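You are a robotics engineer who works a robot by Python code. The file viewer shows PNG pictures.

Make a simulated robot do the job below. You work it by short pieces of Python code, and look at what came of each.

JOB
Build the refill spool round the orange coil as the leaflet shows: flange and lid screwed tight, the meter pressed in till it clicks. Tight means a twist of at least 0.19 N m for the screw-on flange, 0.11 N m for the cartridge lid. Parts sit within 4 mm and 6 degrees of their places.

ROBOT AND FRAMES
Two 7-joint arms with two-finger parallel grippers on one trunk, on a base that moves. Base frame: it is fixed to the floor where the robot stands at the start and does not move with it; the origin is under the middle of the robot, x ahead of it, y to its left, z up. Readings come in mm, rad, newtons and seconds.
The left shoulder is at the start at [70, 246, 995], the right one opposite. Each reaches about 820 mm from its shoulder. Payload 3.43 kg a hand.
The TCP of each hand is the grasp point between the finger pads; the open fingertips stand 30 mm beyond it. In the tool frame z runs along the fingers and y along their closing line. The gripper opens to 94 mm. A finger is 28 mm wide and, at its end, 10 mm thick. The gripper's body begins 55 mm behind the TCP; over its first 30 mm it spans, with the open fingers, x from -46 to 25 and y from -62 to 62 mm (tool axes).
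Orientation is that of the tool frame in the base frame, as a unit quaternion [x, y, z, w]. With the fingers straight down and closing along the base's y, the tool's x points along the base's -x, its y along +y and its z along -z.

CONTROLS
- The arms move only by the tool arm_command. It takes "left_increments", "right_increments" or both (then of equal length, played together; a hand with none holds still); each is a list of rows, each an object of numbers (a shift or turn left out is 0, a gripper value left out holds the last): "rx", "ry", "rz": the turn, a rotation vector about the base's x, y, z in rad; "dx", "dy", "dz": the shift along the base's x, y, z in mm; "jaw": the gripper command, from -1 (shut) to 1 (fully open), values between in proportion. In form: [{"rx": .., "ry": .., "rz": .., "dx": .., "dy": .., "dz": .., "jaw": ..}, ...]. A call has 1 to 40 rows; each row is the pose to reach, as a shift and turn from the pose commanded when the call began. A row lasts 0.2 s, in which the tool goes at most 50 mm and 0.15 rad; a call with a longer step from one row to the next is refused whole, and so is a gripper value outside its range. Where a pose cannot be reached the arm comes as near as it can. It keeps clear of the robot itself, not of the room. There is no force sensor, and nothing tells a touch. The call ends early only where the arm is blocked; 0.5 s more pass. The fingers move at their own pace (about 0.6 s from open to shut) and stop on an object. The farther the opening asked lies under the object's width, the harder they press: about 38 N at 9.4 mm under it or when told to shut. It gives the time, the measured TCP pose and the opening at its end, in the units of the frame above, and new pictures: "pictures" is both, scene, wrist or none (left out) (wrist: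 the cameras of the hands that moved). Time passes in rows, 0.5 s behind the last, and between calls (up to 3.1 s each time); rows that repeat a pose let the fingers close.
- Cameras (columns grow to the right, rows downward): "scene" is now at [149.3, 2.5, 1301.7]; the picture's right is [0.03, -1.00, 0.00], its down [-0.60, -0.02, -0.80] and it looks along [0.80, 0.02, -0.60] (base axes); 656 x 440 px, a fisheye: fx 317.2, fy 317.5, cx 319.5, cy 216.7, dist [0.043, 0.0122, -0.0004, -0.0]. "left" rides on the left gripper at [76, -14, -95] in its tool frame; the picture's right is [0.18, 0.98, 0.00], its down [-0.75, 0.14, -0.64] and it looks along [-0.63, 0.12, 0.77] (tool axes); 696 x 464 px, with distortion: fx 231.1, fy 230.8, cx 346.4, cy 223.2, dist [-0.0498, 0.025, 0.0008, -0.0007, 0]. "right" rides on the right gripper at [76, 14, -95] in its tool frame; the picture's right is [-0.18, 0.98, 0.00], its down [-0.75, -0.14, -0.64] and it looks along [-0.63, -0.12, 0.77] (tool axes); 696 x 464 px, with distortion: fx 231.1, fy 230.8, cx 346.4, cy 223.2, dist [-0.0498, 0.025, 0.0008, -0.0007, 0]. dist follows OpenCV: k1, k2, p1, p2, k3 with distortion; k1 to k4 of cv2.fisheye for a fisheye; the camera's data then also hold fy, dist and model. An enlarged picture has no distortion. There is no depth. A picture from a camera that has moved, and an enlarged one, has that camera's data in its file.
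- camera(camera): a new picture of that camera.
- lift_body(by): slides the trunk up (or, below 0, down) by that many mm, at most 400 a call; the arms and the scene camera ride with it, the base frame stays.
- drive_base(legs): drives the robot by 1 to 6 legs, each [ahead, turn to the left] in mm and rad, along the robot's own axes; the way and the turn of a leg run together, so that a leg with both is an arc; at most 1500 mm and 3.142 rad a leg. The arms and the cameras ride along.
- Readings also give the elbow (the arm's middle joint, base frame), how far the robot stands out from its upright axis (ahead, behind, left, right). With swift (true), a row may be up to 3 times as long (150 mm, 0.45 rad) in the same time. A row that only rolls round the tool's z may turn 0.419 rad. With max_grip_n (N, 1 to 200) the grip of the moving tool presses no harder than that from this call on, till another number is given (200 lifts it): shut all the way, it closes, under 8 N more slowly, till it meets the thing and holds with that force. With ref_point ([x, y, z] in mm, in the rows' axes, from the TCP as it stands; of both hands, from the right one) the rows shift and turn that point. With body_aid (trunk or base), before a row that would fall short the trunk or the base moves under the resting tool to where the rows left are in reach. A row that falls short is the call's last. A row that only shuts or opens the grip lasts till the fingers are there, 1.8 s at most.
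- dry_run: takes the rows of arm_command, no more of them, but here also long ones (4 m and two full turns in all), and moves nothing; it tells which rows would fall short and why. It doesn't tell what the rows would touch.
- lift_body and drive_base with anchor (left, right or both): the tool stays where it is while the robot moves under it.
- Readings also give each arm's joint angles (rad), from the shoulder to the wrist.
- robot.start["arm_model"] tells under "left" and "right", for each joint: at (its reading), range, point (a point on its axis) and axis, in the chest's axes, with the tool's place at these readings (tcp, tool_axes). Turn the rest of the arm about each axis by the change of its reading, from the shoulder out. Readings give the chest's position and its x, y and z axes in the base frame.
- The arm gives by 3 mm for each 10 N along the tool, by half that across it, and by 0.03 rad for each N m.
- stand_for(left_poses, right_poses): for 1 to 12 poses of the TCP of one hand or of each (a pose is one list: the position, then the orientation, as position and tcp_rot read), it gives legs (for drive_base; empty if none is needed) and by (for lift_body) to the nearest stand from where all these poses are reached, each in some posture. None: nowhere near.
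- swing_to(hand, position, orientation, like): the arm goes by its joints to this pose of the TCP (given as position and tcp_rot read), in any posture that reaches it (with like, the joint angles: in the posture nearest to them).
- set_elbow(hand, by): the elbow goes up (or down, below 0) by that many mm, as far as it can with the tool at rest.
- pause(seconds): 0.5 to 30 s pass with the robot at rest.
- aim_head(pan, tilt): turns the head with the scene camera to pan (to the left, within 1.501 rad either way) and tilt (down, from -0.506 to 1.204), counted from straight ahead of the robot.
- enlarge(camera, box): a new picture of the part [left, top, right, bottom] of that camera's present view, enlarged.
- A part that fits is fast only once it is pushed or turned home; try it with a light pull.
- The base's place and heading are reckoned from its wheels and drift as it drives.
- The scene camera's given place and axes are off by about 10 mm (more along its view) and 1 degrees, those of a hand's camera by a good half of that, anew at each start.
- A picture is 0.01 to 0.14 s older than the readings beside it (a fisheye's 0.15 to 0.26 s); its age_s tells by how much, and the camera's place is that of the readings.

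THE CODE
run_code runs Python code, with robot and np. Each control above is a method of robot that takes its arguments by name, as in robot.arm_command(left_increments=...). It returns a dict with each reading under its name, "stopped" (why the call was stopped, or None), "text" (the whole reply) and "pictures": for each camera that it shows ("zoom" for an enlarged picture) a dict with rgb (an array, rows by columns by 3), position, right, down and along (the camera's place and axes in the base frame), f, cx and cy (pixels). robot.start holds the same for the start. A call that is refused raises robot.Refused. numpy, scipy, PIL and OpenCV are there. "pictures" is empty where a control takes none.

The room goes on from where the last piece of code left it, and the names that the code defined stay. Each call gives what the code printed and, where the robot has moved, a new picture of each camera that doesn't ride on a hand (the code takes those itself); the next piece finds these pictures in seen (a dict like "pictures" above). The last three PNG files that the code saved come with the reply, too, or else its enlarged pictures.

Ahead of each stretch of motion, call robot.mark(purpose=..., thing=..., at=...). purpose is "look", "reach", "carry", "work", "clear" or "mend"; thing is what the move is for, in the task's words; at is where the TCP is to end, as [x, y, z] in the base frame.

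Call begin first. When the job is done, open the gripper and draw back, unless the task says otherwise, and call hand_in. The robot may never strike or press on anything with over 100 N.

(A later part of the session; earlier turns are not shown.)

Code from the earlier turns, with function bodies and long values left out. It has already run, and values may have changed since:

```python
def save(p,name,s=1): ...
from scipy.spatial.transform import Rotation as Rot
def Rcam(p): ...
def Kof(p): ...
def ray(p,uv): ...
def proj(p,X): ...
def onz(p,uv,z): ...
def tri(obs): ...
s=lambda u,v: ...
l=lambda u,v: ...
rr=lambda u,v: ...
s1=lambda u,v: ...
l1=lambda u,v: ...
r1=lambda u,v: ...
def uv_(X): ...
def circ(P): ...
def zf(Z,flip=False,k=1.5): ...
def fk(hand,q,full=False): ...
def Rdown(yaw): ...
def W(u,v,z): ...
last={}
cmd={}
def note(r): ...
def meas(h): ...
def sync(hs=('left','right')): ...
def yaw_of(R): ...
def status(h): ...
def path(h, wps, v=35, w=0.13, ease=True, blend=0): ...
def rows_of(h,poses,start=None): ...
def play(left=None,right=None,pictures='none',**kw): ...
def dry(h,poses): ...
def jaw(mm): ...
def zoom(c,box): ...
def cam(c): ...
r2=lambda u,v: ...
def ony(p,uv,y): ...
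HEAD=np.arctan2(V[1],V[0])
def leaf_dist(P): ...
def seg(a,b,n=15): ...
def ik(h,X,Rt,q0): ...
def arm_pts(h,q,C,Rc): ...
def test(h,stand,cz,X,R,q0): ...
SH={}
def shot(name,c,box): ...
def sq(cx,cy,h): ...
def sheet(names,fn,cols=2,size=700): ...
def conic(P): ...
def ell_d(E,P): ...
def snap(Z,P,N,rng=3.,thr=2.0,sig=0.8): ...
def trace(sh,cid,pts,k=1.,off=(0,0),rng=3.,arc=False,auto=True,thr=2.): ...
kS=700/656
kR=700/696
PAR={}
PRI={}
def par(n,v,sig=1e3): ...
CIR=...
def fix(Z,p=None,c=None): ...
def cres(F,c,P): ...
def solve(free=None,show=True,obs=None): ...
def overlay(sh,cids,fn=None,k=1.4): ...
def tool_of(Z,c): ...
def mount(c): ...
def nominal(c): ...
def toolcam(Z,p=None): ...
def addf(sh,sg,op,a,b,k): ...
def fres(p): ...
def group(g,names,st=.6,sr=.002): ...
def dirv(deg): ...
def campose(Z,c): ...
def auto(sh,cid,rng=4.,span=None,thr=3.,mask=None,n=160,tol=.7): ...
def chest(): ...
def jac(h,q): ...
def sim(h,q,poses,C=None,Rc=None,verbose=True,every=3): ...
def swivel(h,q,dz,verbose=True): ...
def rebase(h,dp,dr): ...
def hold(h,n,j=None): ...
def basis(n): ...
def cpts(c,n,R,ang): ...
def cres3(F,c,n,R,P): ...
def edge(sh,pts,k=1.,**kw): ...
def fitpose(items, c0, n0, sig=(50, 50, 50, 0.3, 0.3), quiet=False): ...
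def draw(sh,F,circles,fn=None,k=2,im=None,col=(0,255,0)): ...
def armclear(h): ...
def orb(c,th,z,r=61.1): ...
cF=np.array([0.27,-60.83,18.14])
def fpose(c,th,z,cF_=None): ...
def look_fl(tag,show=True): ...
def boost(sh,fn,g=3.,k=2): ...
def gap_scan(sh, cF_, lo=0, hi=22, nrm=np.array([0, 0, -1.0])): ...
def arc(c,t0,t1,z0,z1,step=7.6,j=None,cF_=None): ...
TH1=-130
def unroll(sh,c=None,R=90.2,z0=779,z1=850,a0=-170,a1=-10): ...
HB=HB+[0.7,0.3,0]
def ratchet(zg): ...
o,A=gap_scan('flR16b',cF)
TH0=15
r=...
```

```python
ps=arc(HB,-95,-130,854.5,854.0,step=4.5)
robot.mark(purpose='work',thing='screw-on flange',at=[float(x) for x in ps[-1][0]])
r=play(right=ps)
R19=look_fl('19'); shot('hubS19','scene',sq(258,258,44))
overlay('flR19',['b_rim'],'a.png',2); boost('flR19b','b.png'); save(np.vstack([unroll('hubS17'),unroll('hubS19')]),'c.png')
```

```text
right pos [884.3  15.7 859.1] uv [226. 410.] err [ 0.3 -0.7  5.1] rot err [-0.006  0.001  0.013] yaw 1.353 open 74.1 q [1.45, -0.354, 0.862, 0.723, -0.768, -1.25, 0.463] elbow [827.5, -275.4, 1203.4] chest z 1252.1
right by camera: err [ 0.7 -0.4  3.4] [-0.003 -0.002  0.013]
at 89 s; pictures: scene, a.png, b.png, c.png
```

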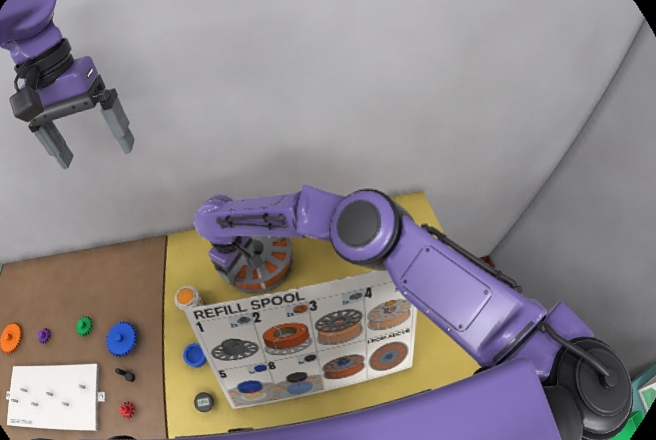

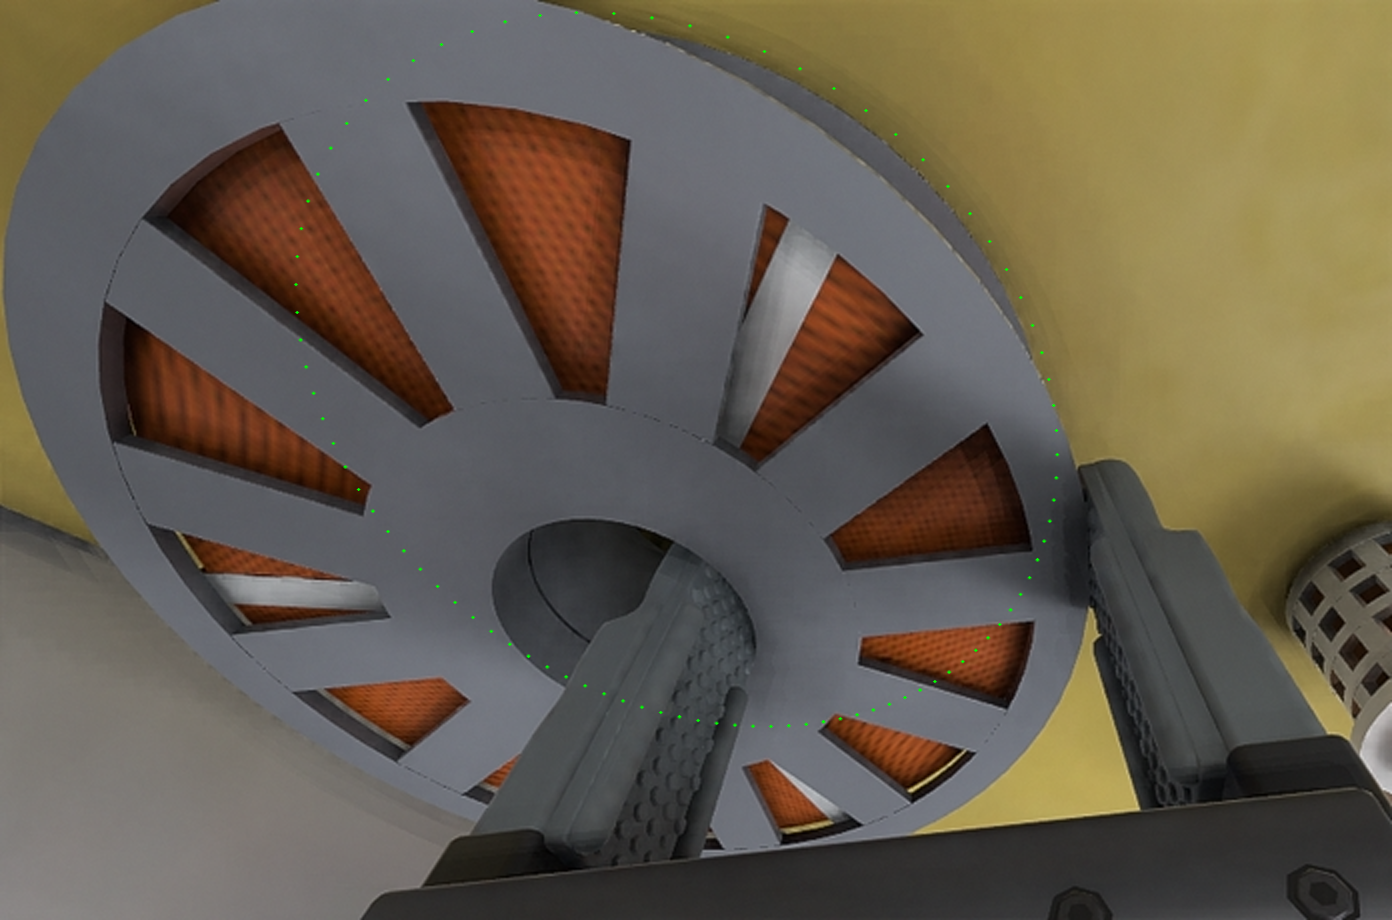

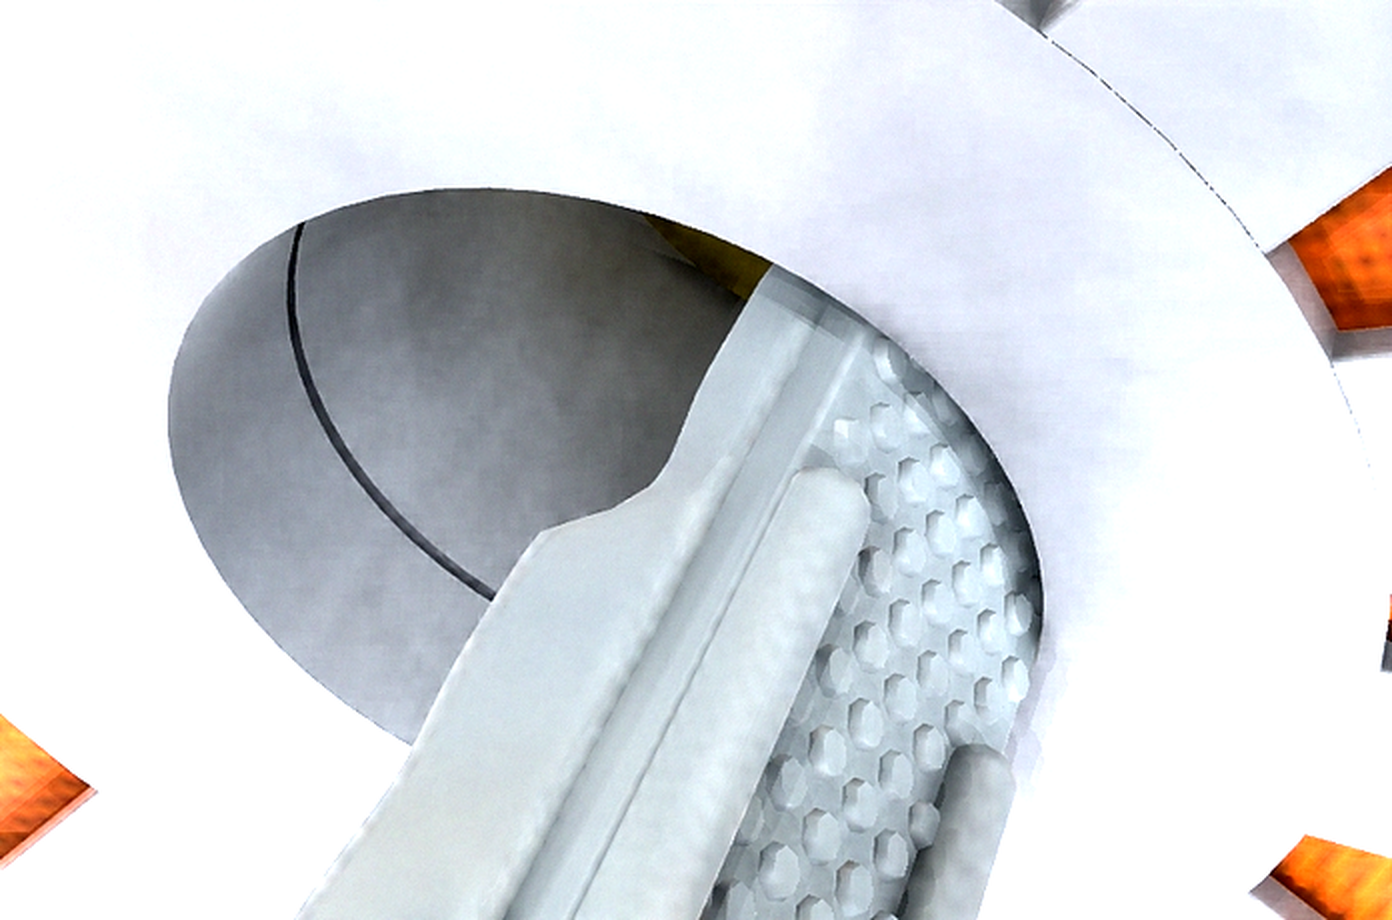

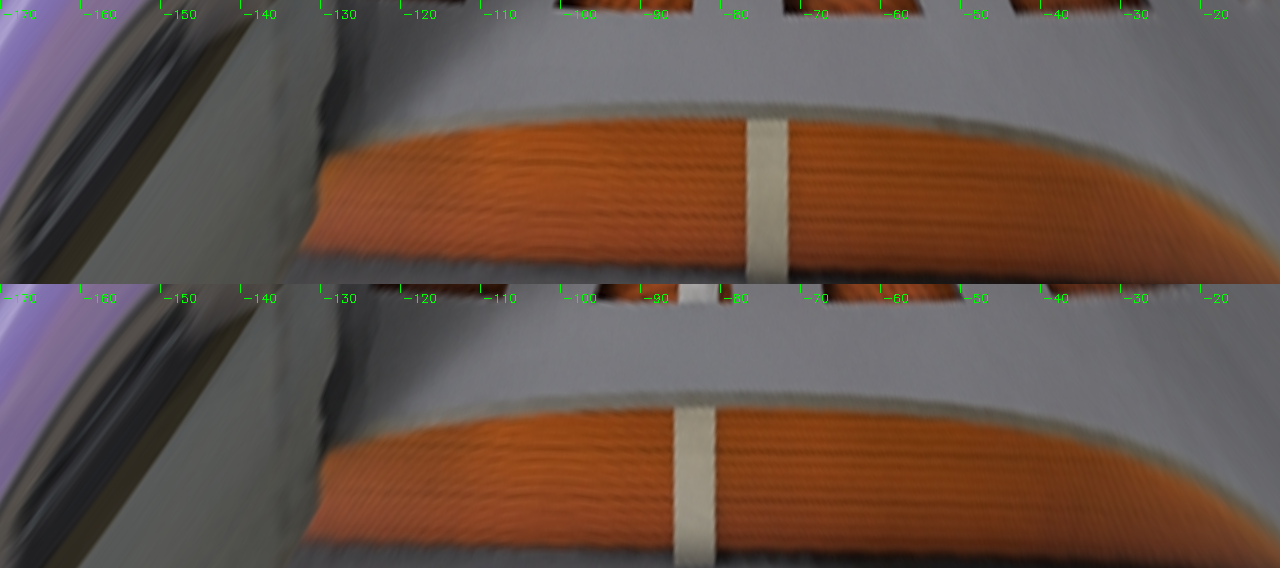

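```python
shot('caR19','right',[425,160,560,310]); shot('caL19','left',sq(357,62,26)); shot('caS19','scene',sq(190,300,22)); shot('liS19','scene',sq(197,356,20)); shot('meS19','scene',sq(204,402,18))
group('gR19',['caR19']); group('gL19',['caL19'])
sheet(['caR19','caL19'],'a.png'); sheet(['caS19','liS19','meS19'],'b.png')
Zl=zoom('scene',[205,365,325,405]); save(Zl,'c.png',1.6)
```

```text
at 89 s; pictures: a.png, b.png, c.png
```

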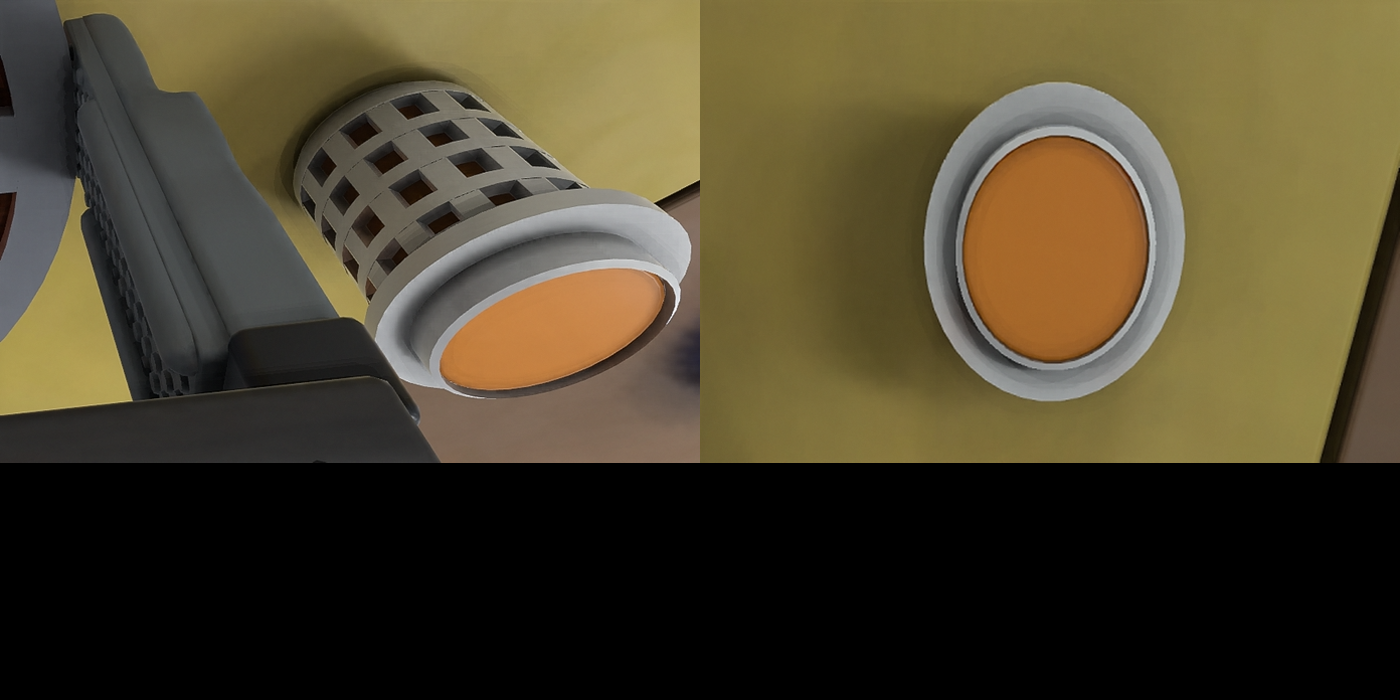

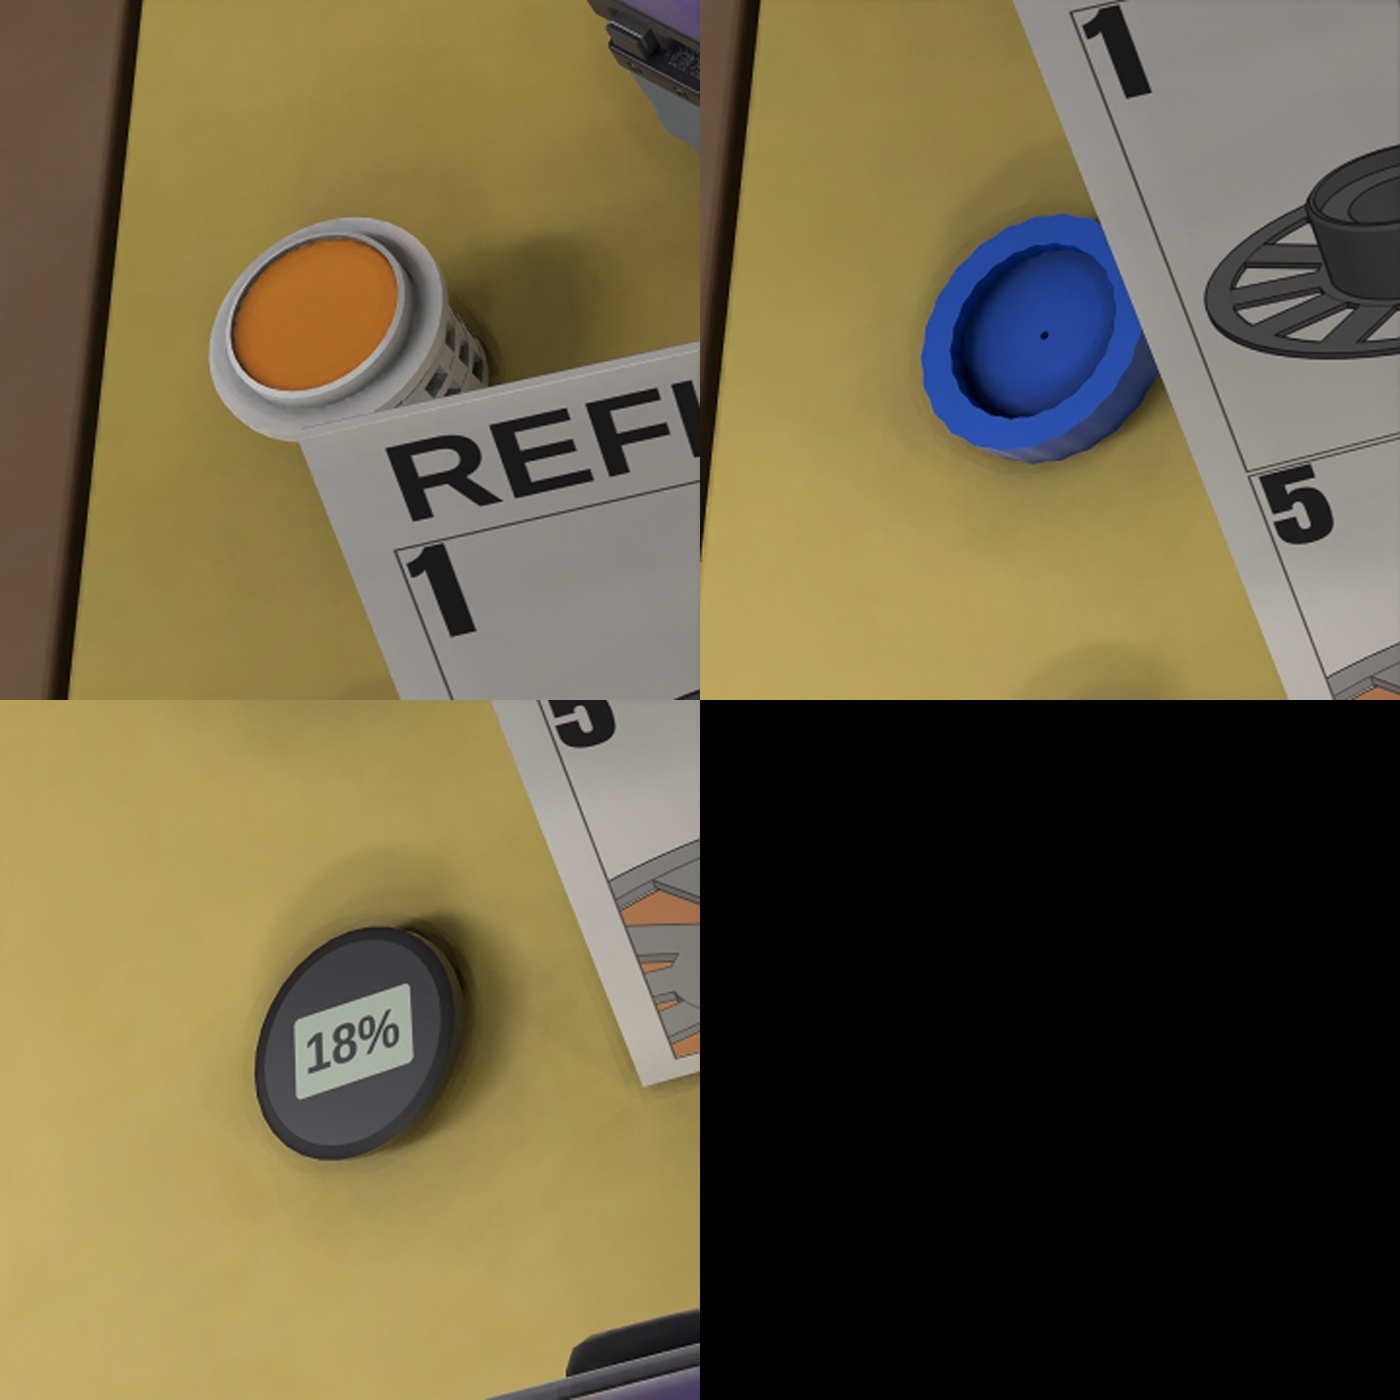

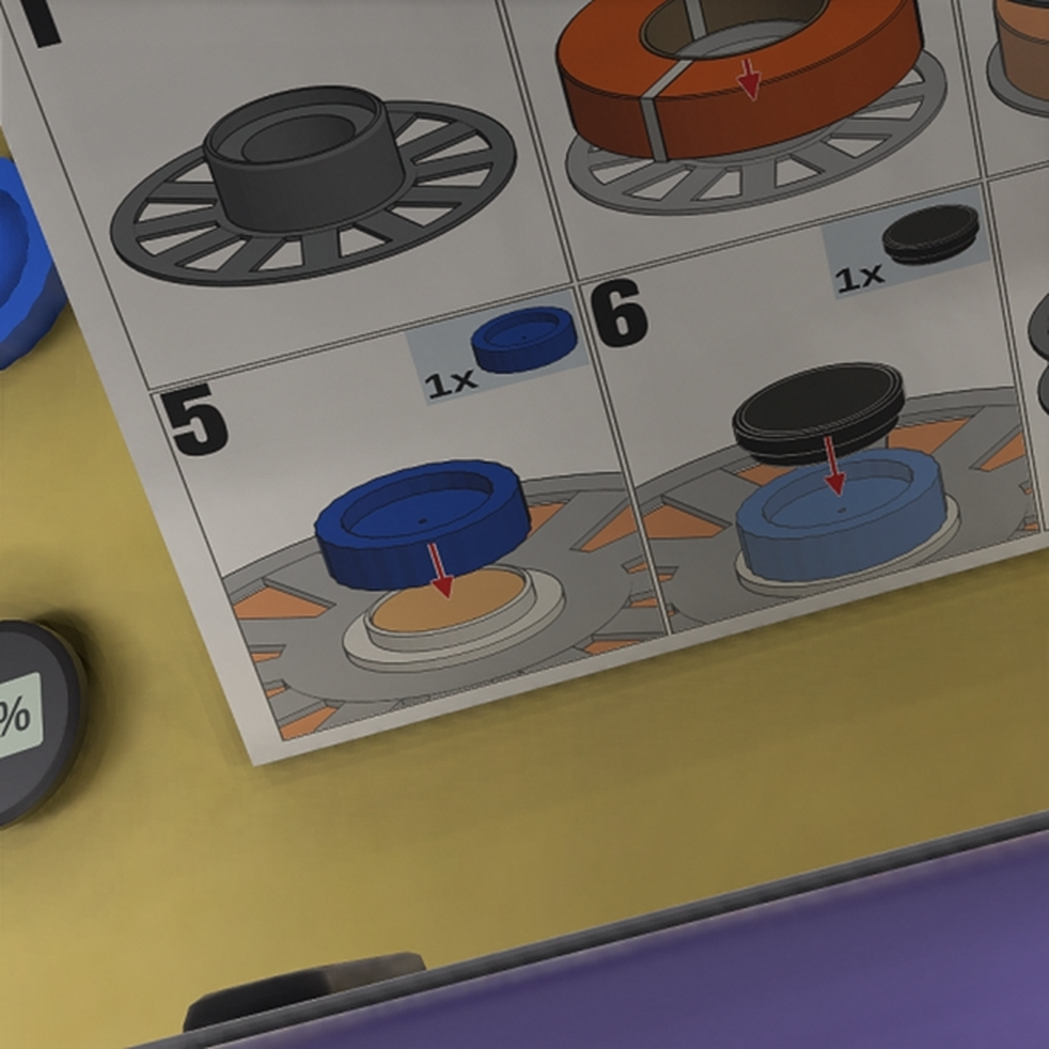

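```python
ca=W(86,349,0); li=W(88,215,0); me=W(98,100,0)
for n,v in dict(kx=ca[0],ky=ca[1],Hk=70,Rkn=23,Hkc=62,Rkc=31,Rkb=25,lx=li[0],ly=li[1],Hli=22,Rli=28,Rlp=20,mx=me[0],my=me[1],Hm=15,Rm=22.5).items(): par(n,v)
CIR.update(k_neck=lambda p:(p['kx'],p['ky'],p['zt']+p['Hk'],p['Rkn']),k_col=lambda p:(p['kx'],p['ky'],p['zt']+p['Hkc'],p['Rkc']),k_bot=lambda p:(p['kx'],p['ky'],p['zt']+1.,p['Rkb']),
 k_colb=lambda p:(p['kx'],p['ky'],p['zt']+p['Hkc']-p['tk'],p['Rkc']),
 l_out=lambda p:(p['lx'],p['ly'],p['zt']+p['Hli'],p['Rli']),l_in=lambda p:(p['lx'],p['ly'],p['zt']+p['Hli'],p['Rlp']),m_top=lambda p:(p['mx'],p['my'],p['zt']+p['Hm'],p['Rm'])); par('tk',4,2)
print(trace('caL19','k_col',[(924,250),(960,135),(1055,82),(1145,125),(1185,230),(1150,345),(1050,401),(960,355)],kR,(700,0),rng=2.5),
trace('caL19','k_neck',[(956,255),(985,163),(1057,126),(1127,160),(1156,240),(1128,328),(1052,370),(982,335)],kR,(700,0),rng=2),
trace('caS19','k_col',[(290,441),(235,415),(209,355),(240,275),(300,230),(360,217),(415,240)],kS,arc=True,rng=2.5),
trace('caS19','k_neck',[(226,335),(250,272),(330,232),(385,247),(405,295),(380,355),(300,399),(248,385)],kS,rng=2),
trace('caR19','k_neck',[(429,362),(455,320),(530,275),(610,258),(660,266),(680,295),(650,345),(570,385),(490,398),(445,387)],kR,rng=2),
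trace('caR19','k_col',[(375,335),(400,292),(470,242),(550,211),(620,203),(670,214),(691,245)],kR,arc=True,rng=2.5),
trace('caR19','k_colb',[(368,305),(400,270),(470,226),(550,196),(610,189),(650,197)],kR,arc=True,rng=2.5),
trace('caR19','k_bot',[(294,170),(310,133),(350,100),(400,82),(440,82),(465,90)],kR,arc=True,rng=2.5))
for n,Z in(('S0b',None),): pass
SH['S0z']=None; SH.pop('S0z')
trace('liS19','l_out',[(921,355),(935,300),(975,250),(1030,220),(1085,216),(1135,335),(1100,400),(1045,440),(990,448),(940,420)],kS,(700,0),auto=False)
trace('liS19','l_in',[(950,350),(965,295),(1000,260),(1055,243),(1100,258),(1115,300),(1100,355),(1060,400),(1015,417),(970,400)],kS,(700,0),auto=False)
trace('meS19','m_top',[(255,1072),(275,1000),(325,945),(380,926),(430,945),(453,1005),(435,1085),(390,1140),(335,1161),(280,1138)],kS,(0,700),rng=2.5)
PRI['Hli']=(21,2); PRI['Hm']=(15,2)
solve()
print(uv_([PAR['kx'],PAR['ky']]),uv_([PAR['lx'],PAR['ly']]),uv_([PAR['mx'],PAR['my']]))
sheet([overlay('caR19',['k_neck','k_col','k_colb','k_bot']),overlay('caS19',['k_neck','k_col','k_bot'])],'a.png')
```

```text
120 118 69 86 97 76 18 75
hubS3/h_in:0.16  hubS3/h_bore:0.13  hubL3/b_rim:0.16  hubL3/h_in:0.11  hubL3/h_bore:0.10  hubR3/b_rim:0.15  hubR3/h_bore:0.16  flS3/f_rim:0.24  flS3/f_hole:0.18  flR3/f_rim:0.28  flR3/f_hole:0.14  flL3/f_hole:0.10  coS3/c_in:0.19  coR3/c_in:0.22  coR3/c_out:0.24  coR4/c_in:0.19  coR4/c_bot:0.70  hubR10b/h_in:0.63  hubR10b/h_out:0.20  hubR10b/h_bore:0.12  hubR10/b_rim:0.27  caL19/k_col:0.30  caL19/k_neck:0.27  caS19/k_col:0.86  caS19/k_neck:0.33  caR19/k_neck:0.42  caR19/k_col:0.38  caR19/k_colb:1.63  caR19/k_bot:0.87  liS19/l_out:1.26  liS19/l_in:1.41  meS19/m_top:0.22  
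scene_t0 -3.6±1.0; scene_r0 0.0097±0.0011; scene_t1 0.7±1.0; scene_r1 0.0028±0.0012; scene_t2 -4.7±0.8; scene_r2 0.0041±0.0010; left_t0 -3.1±0.3; left_r0 -0.0033±0.0019; left_t1 3.6±0.4; left_r1 0.0061±0.0019; left_t2 4.1±0.8; left_r2 -0.0011±0.0015; right_t0 5.2±0.2; right_r0 0.0061±0.0012; right_t1 -4.5±0.3; right_r1 0.0024±0.0015; right_t2 7.2±0.8; right_r2 -0.0000±0.0014; zt 777.6±0.9; bx 942.6±0.4; by 2.1±0.4; fx 1096.1±0.5; fy -328.7±0.4; cx 897.8±0.5; cy -501.8±0.5; Rb 99.0±0.1; Rhin 39.9±0.0; Hh 58.6±0.4; Rbore 27.1±0.0; Hl 46.6±0.4; Rf 99.0±0.1; Rfh 27.1±0.0; Hf 15.4±0.4; Rci 45.4±0.1; Rco 90.0±0.1; Hc 53.7±0.2; tb 4.4±0.4; pw 13.7±0.1; pz 29.9±0.4; pd 0.8±0.3; Rho 41.9±0.1; kx 766.2±0.5; ky 114.1±0.5; Hk 68.7±0.2; Rkn 23.6±0.0; Hkc 60.6±0.2; Rkc 31.2±0.0; Rkb 25.0±0.1; lx 648.8±0.5; ly 53.3±1.1; Hli 21.0±2.0; Rli 27.6±0.1; Rlp 20.6±0.1; mx 553.2±0.5; my -9.5±1.0; Hm 15.0±2.0; Rm 22.8±0.1; tk 4.7±0.1
[ 85. 348.] [ 86. 216.] [ 99. 103.]
at 89 s; pictures: a.png
```

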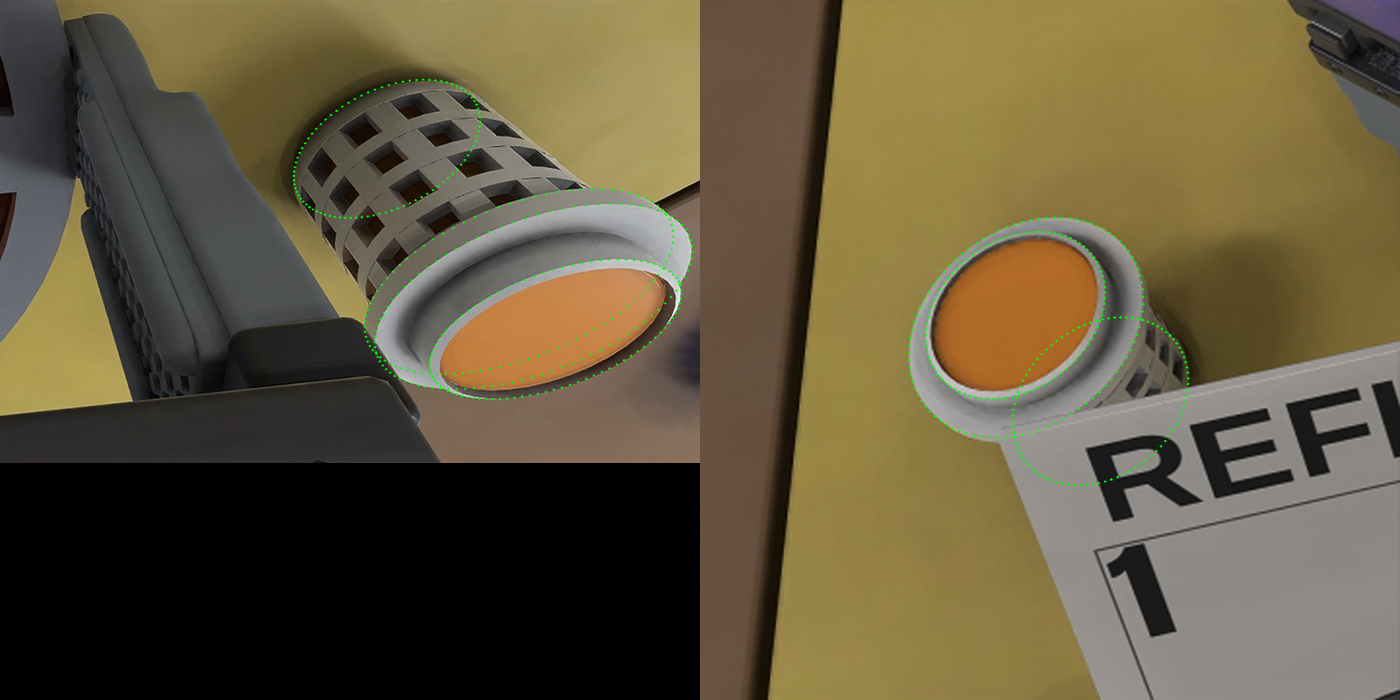

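```python
Lz=cam('left'); tL,RL=tool_of(Lz,'left'); print(tL,last['left_position'],Rot.from_matrix(RL).as_quat(),last['left_tcp_rot'])
cmd['left']=((tL+np.array(last['left_position']))/2,Rdown(0.472))
KC=np.array([PAR['kx'],PAR['ky'],0]); YL=HEAD-np.pi/2
pl=path('left',[(W(62,375,1090),Rdown(HEAD-1.0),jaw(80)),(KC+[0,0,915],Rdown(YL),jaw(66))],v=38,blend=1.5)
q=sim('left',last['left_joint angles'],pl)
k_=cmd['left']; cmd['left']=pl[-1][:2]
LI=np.array([PAR['lx'],PAR['ly'],0]); ME=np.array([PAR['mx'],PAR['my'],0])
p2=path('left',[(KC+[0,0,869],None),(KC+[0,0,945],None),(HB+[0,0,945],None),(HB+[0,0,876],None),(HB+[0,0,910],None),(W(70,340,900),None),(LI+[0,0,850],None),(LI+[0,0,812],None),(W(75,240,900),None),(W(75,340,900),None),(HB+[0,0,900],Rdown(HEAD+1.5))]); cmd['left']=k_
q=sim('left',q,p2,every=4)
dry('left',pl+p2)
```

```text
[ 797.047  109.8   1312.192] [797.9, 110.1, 1313.1] [-0.233  0.972 -0.    -0.   ] [-0.234, 0.972, 0.0, 0.001]
0 [ 2.95  0.21  0.21  1.61  0.26 -1.66  0.67] elbow [38. 46.] 1527.0 clear 352.0 err 0.0
3 [ 2.88  0.33  0.23  1.77  0.01 -1.44  0.34] elbow [ 4. 63.] 1512.0 clear 352.0 err 0.0
6 [ 2.75  0.46  0.25  1.87 -0.27 -1.23  0.01] elbow [-31.  91.] 1484.0 clear 338.0 err 0.0
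9 [ 2.55  0.55  0.27  1.93 -0.56 -1.03 -0.29] elbow [-53. 127.] 1445.0 clear 260.0 err 0.0
12 [ 2.27  0.54  0.31  1.93 -0.87 -0.78 -0.5 ] elbow [-50. 176.] 1394.0 clear 171.0 err 0.0
14 [ 2.17  0.52  0.32  1.91 -0.97 -0.7  -0.57] elbow [-44. 192.] 1373.0 clear 147.0 err 0.0
0 [ 2.13  0.51  0.32  1.89 -0.99 -0.68 -0.56] elbow [-41. 197.] 1366.0 clear 142.0 err 0.0
4 [ 2.22  0.51  0.36  1.91 -0.89 -0.79 -0.56] elbow [-40. 186.] 1387.0 clear 163.0 err 0.0
8 [ 2.    0.21  0.6   1.51 -0.66 -0.96 -0.5 ] elbow [ 48. 236.] 1349.0 clear 205.0 err 0.0
12 [ 1.79  0.05  0.63  1.21 -0.62 -0.99 -0.52] elbow [ 94. 253.] 1291.0 clear 186.0 err 0.0
16 [ 2.01  0.32  0.47  1.69 -0.82 -0.77 -0.53] elbow [ 12. 227.] 1349.0 clear 160.0 err 0.0
20 [ 2.17  0.46  0.19  2.02 -1.15 -0.5  -0.48] elbow [-31. 198.] 1376.0 clear 112.0 err 0.0
24 [ 1.95  0.42  0.16  2.15 -2.04 -0.43  0.38] elbow [-23. 222.] 1325.0 clear 71.0 err 0.0
28 [ 2.2  -0.4  -0.25  2.09 -1.95  0.53  0.32] elbow [198. 200.] 1387.0 clear 112.0 err 0.018
32 [ 2.13 -0.4  -0.27  1.87 -2.23  0.62  0.98] elbow [197. 208.] 1373.0 clear 140.0 err 0.04
36 [ 2.13 -0.4  -0.21  1.78 -2.38  0.62  1.7 ] elbow [198. 208.] 1371.0 clear 147.0 err 0.049
40 [ 2.12 -0.4  -0.16  1.68 -2.54  0.64  2.41] elbow [200. 210.] 1367.0 clear 159.0 err 0.056
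44 [ 2.08 -0.4  -0.15  1.56 -2.64  0.69  3.  ] elbow [200. 214.] 1358.0 clear 174.0 err 0.046
48 [ 1.99 -0.4  -0.39  1.52 -2.28  0.86  3.  ] elbow [194. 224.] 1337.0 clear 185.0 err 0.186
52 [ 1.9  -0.4  -0.57  1.57 -2.05  0.93  3.  ] elbow [189. 231.] 1317.0 clear 180.0 err 0.389
54 [ 1.88 -0.4  -0.6   1.58 -2.01  0.93  3.  ] elbow [189. 233.] 1313.0 clear 179.0 err 0.463
left hand would fall short: row 11, 12, 13, 14, 15, 16, 28, 29, 30, 31, 32, 33, 34, 35 (row 11: the arm would meet the other arm; short by 30.0 mm and 0.0 rad; the last pose is in reach with the trunk moved by -250.0 mm; with body_aid the robot looks for a place from which the rows are in reach)
at 89 s; pictures: scene
```

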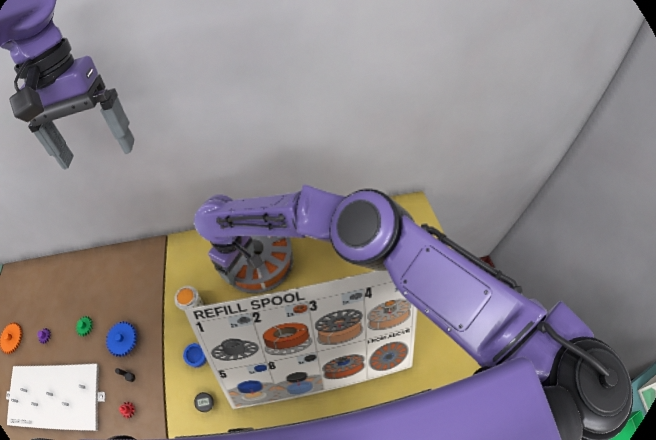

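```python
C,Rc=chest()
hov=(KC+[0,0,925],Rdown(YL))
qd,e=ik('left',Rc.T@(hov[0]-C),Rc.T@hov[1].as_matrix(),np.array([1.8,0.75,0.85,1.85,-1.15,-1.1,-0.4])); print(qd.round(3),e)
q0=np.array(last['left_joint angles'])
for s_ in np.linspace(0,1,9):
    q=q0+(qd-q0)*s_; X,Rt,P=fk('left',q,True); X=Rc@X+C; P=P@Rc.T+C; Rt=Rc@Rt
    print(round(s_,2),uv_(X),X[2].round(),'tool z',Rt[:,2].round(2),'cam',uv_(X+Rt@[95,-14,-100]),'leaf',leaf_dist(np.r_[seg(X+Rt@[0,0,30],P[5]),[X+Rt@[95,-14,-100]]]).min().round())
k_=cmd['left']; cmd['left']=hov
p2=path('left',[(KC+[0,0,869],None),(KC+[0,0,945],None),(HB+[0,0,945],None),(HB+[0,0,876],None),(HB+[0,0,910],None),(W(70,340,900),None),(LI+[0,0,850],None),(LI+[0,0,812],None),(W(75,240,900),None),(W(75,340,900),None),(HB+[0,0,900],Rdown(HEAD+1.5))]); cmd['left']=k_
q=sim('left',qd,p2,every=4)
```

```text
[ 1.904  0.898  0.764  1.922 -1.23  -1.167 -0.324] 3.415960227698509e-07
0.0 [103. 374.] 1312.0 tool z [ 0.  0. -1.] cam [117. 279.] leaf 283.0
0.12 [ 93. 384.] 1253.0 tool z [-0.08  0.02 -1.  ] cam [ 94. 294.] leaf 241.0
0.25 [ 86. 388.] 1195.0 tool z [-0.13  0.03 -0.99] cam [ 71. 306.] leaf 206.0
0.38 [ 82. 389.] 1140.0 tool z [-0.16  0.04 -0.99] cam [ 51. 316.] leaf 180.0
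0.5 [ 80. 385.] 1088.0 tool z [-0.16  0.04 -0.99] cam [ 33. 324.] leaf 165.0
0.62 [ 81. 379.] 1040.0 tool z [-0.14  0.04 -0.99] cam [ 18. 329.] leaf 160.0
0.75 [ 82. 370.] 997.0 tool z [-0.11  0.03 -0.99] cam [  6. 333.] leaf 153.0
0.88 [ 84. 360.] 958.0 tool z [-0.06  0.02 -1.  ] cam [ -3. 335.] leaf 144.0
1.0 [ 85. 348.] 925.0 tool z [ 0.  0. -1.] cam [-10. 334.] leaf 132.0
0 [ 1.87  0.89  0.76  1.91 -1.25 -1.14 -0.33] elbow [-120.  160.] 1292.0 clear 146.0 err 0.0
4 [ 1.95  0.9   0.78  1.94 -1.18 -1.21 -0.31] elbow [-122.  154.] 1305.0 clear 162.0 err 0.0
8 [ 1.8   0.46  0.93  1.56 -0.99 -1.23 -0.27] elbow [-16. 231.] 1296.0 clear 192.0 err 0.0
12 [ 1.58  0.2   0.96  1.18 -0.97 -1.2  -0.35] elbow [ 57. 253.] 1238.0 clear 162.0 err 0.0
16 [ 1.76  0.55  0.86  1.64 -1.11 -1.13 -0.29] elbow [-41. 222.] 1283.0 clear 160.0 err 0.0
20 [ 1.87  0.93  0.69  1.97 -1.35 -1.08 -0.31] elbow [-130.  149.] 1287.0 clear 127.0 err 0.0
24 [ 1.72  0.98  0.58  2.18 -1.83 -0.97  0.04] elbow [-140.  140.] 1254.0 clear 71.0 err 0.0
28 [ 1.96  1.04  0.6   2.17 -1.48 -1.11 -0.18] elbow [-150.  122.] 1291.0 clear 100.0 err 0.0
32 [ 1.88  0.82  0.71  1.88 -1.26 -1.06 -0.08] elbow [-107.  172.] 1295.0 clear 139.0 err 0.0
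36 [ 1.88  0.67  0.7   1.8  -1.17 -1.02  0.43] elbow [-74. 198.] 1303.0 clear 144.0 err 0.0
40 [ 1.88  0.52  0.69  1.7  -1.07 -0.97  0.92] elbow [-36. 219.] 1309.0 clear 153.0 err 0.0
44 [ 1.88  0.37  0.66  1.59 -0.94 -0.94  1.39] elbow [  4. 235.] 1314.0 clear 165.0 err 0.0
48 [ 1.87  0.22  0.62  1.46 -0.78 -0.92  1.83] elbow [ 46. 245.] 1315.0 clear 178.0 err 0.0
52 [ 1.85  0.07  0.57  1.31 -0.6  -0.93  2.26] elbow [ 87. 250.] 1310.0 clear 188.0 err 0.0
55 [ 1.84 -0.    0.54  1.22 -0.5  -0.95  2.48] elbow [108. 251.] 1304.0 clear 191.0 err 0.0
at 89 s; pictures: none, as the robot has not moved
```

```python
p,R=fpose(HB,-129.4,858.5)
ps=[(p,R,jaw(89))]*2
k_=cmd['right']; cmd['right']=(p,R)
PARK=W(450,400,1005)
ps+=path('right',[(p+[0,0,34],None),(W(330,405,960),Rdown(HEAD+np.radians(60))),(PARK,Rdown(HEAD+np.radians(72)))],v=36,blend=.6); cmd['right']=k_
print(np.array([np.r_[uv_(x[0]),x[0][2]] for x in ps]).round())
robot.mark(purpose='clear',thing='screw-on flange',at=[float(x) for x in PARK])
r=play(right=ps)
if not r['stopped']:
    robot.mark(purpose='reach',thing='cartridge',at=[float(x) for x in KC+[0,0,869]])
    r=note(robot.swing_to(hand='left',position=[float(x) for x in hov[0]],orientation=[float(x) for x in hov[1].as_quat()],like=[float(x) for x in qd]))
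    cmd['left']=hov; print(r['stopped']); status('left')
L20=cam('left'); R20=cam('right'); campose(L20,'left'); save(L20,'a.png',1.5); save(R20,'b.png',1.5)
```

```text
[[ 225.  409.  858.]
 [ 225.  409.  858.]
 [ 225.  409.  870.]
 [ 231.  409.  891.]
 [ 257.  408.  913.]
 [ 287.  407.  932.]
 [ 317.  406.  952.]
 [ 349.  404.  967.]
 [ 383.  403.  980.]
 [ 416.  401.  992.]
 [ 439.  400. 1001.]
 [ 450.  400. 1005.]]
right pos [ 977.5 -188.1 1006.3] uv [450. 401.] err [0.8 0.8 1.3] rot err [-0.    -0.    -0.004] yaw 1.719 open 89.2 q [1.965, 0.482, 0.922, 1.707, -0.89, -1.29, 0.141] elbow [930.1, -489.9, 1343.0] chest z 1255.3
None
left pos [767.1 114.8 925.2] uv [ 84. 349.] err [0.9 0.7 0.2] rot err [ 0.003 -0.002  0.001] yaw -1.103 open 93.9 q [1.951, 0.859, 0.695, 1.927, -1.222, -1.108, -0.332] elbow [508.4, 210.7, 1306.3] chest z 1254.9
left by camera: err [-1.   1.  -1.2] [ 0.002  0.001 -0.001]
at 94 s; pictures: scene, a.png, b.png
```

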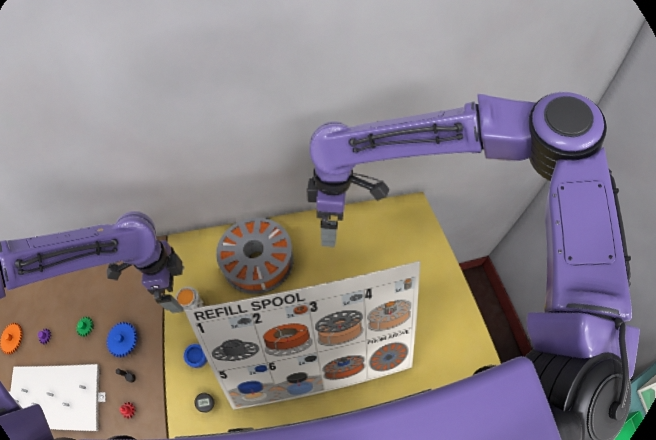

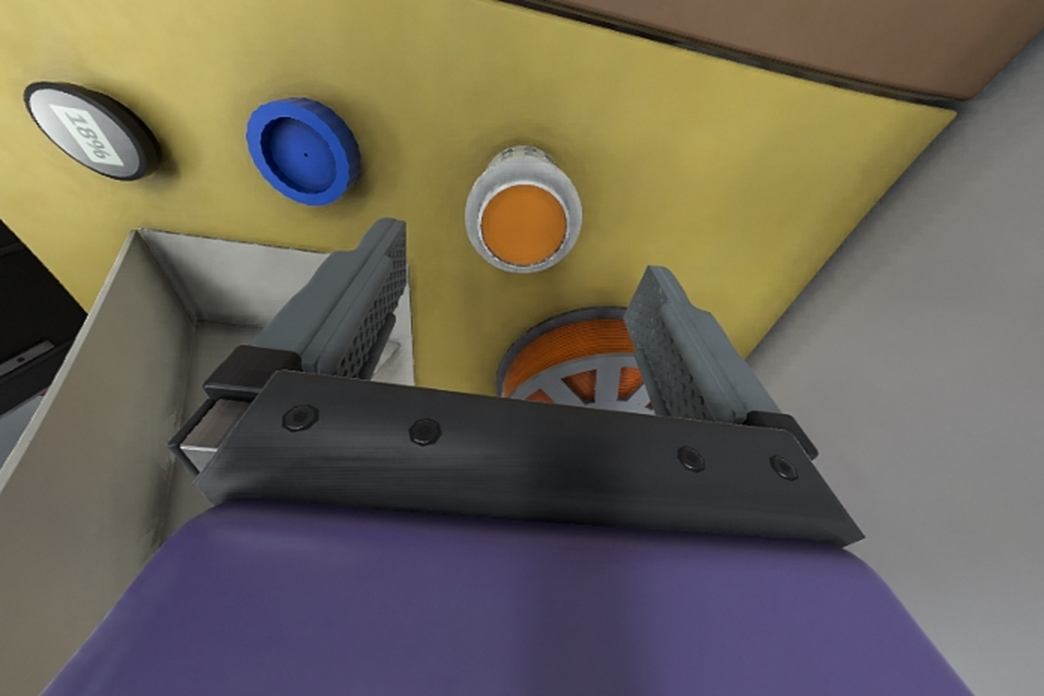

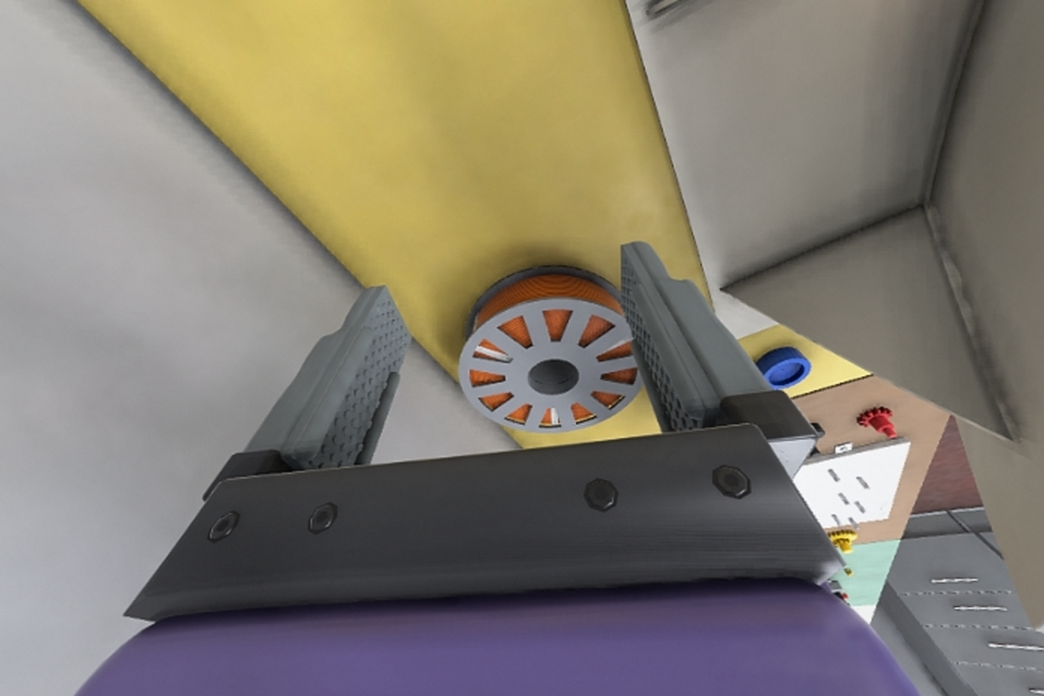

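```python
shot('caL20','left',sq(349,140,50)); shot('liL20','left',sq(202,101,42)); shot('meL20','left',[10,48,115,126]); group('gL20',['caL20','liL20','meL20'])
shot('spR20','right',[300,170,432,295]); group('gR20',['spR20']); shot('spS20','scene',sq(256,256,44)); shot('liR20','right',sq(522,245,25)); group('gR20',['liR20'])
par('sx',HB[0]);par('sy',HB[1]);par('Hs',62.6,1)
CIR.update(s_hole=lambda p:(p['sx'],p['sy'],p['zt']+p['Hs'],p['Rfh']),s_rim=lambda p:(p['sx'],p['sy'],p['zt']+p['Hs'],p['Rf']),s_base=lambda p:(p['sx'],p['sy'],p['zt']+p['tb'],p['Rb']))
overlay('caL20',['k_neck','k_col','k_bot'],'a.png',2); overlay('liL20',['l_in','l_out'],'b.png',2); overlay('meL20',['m_top'],'c.png',2);
```

```text
at 94 s; pictures: a.png, b.png, c.png
```

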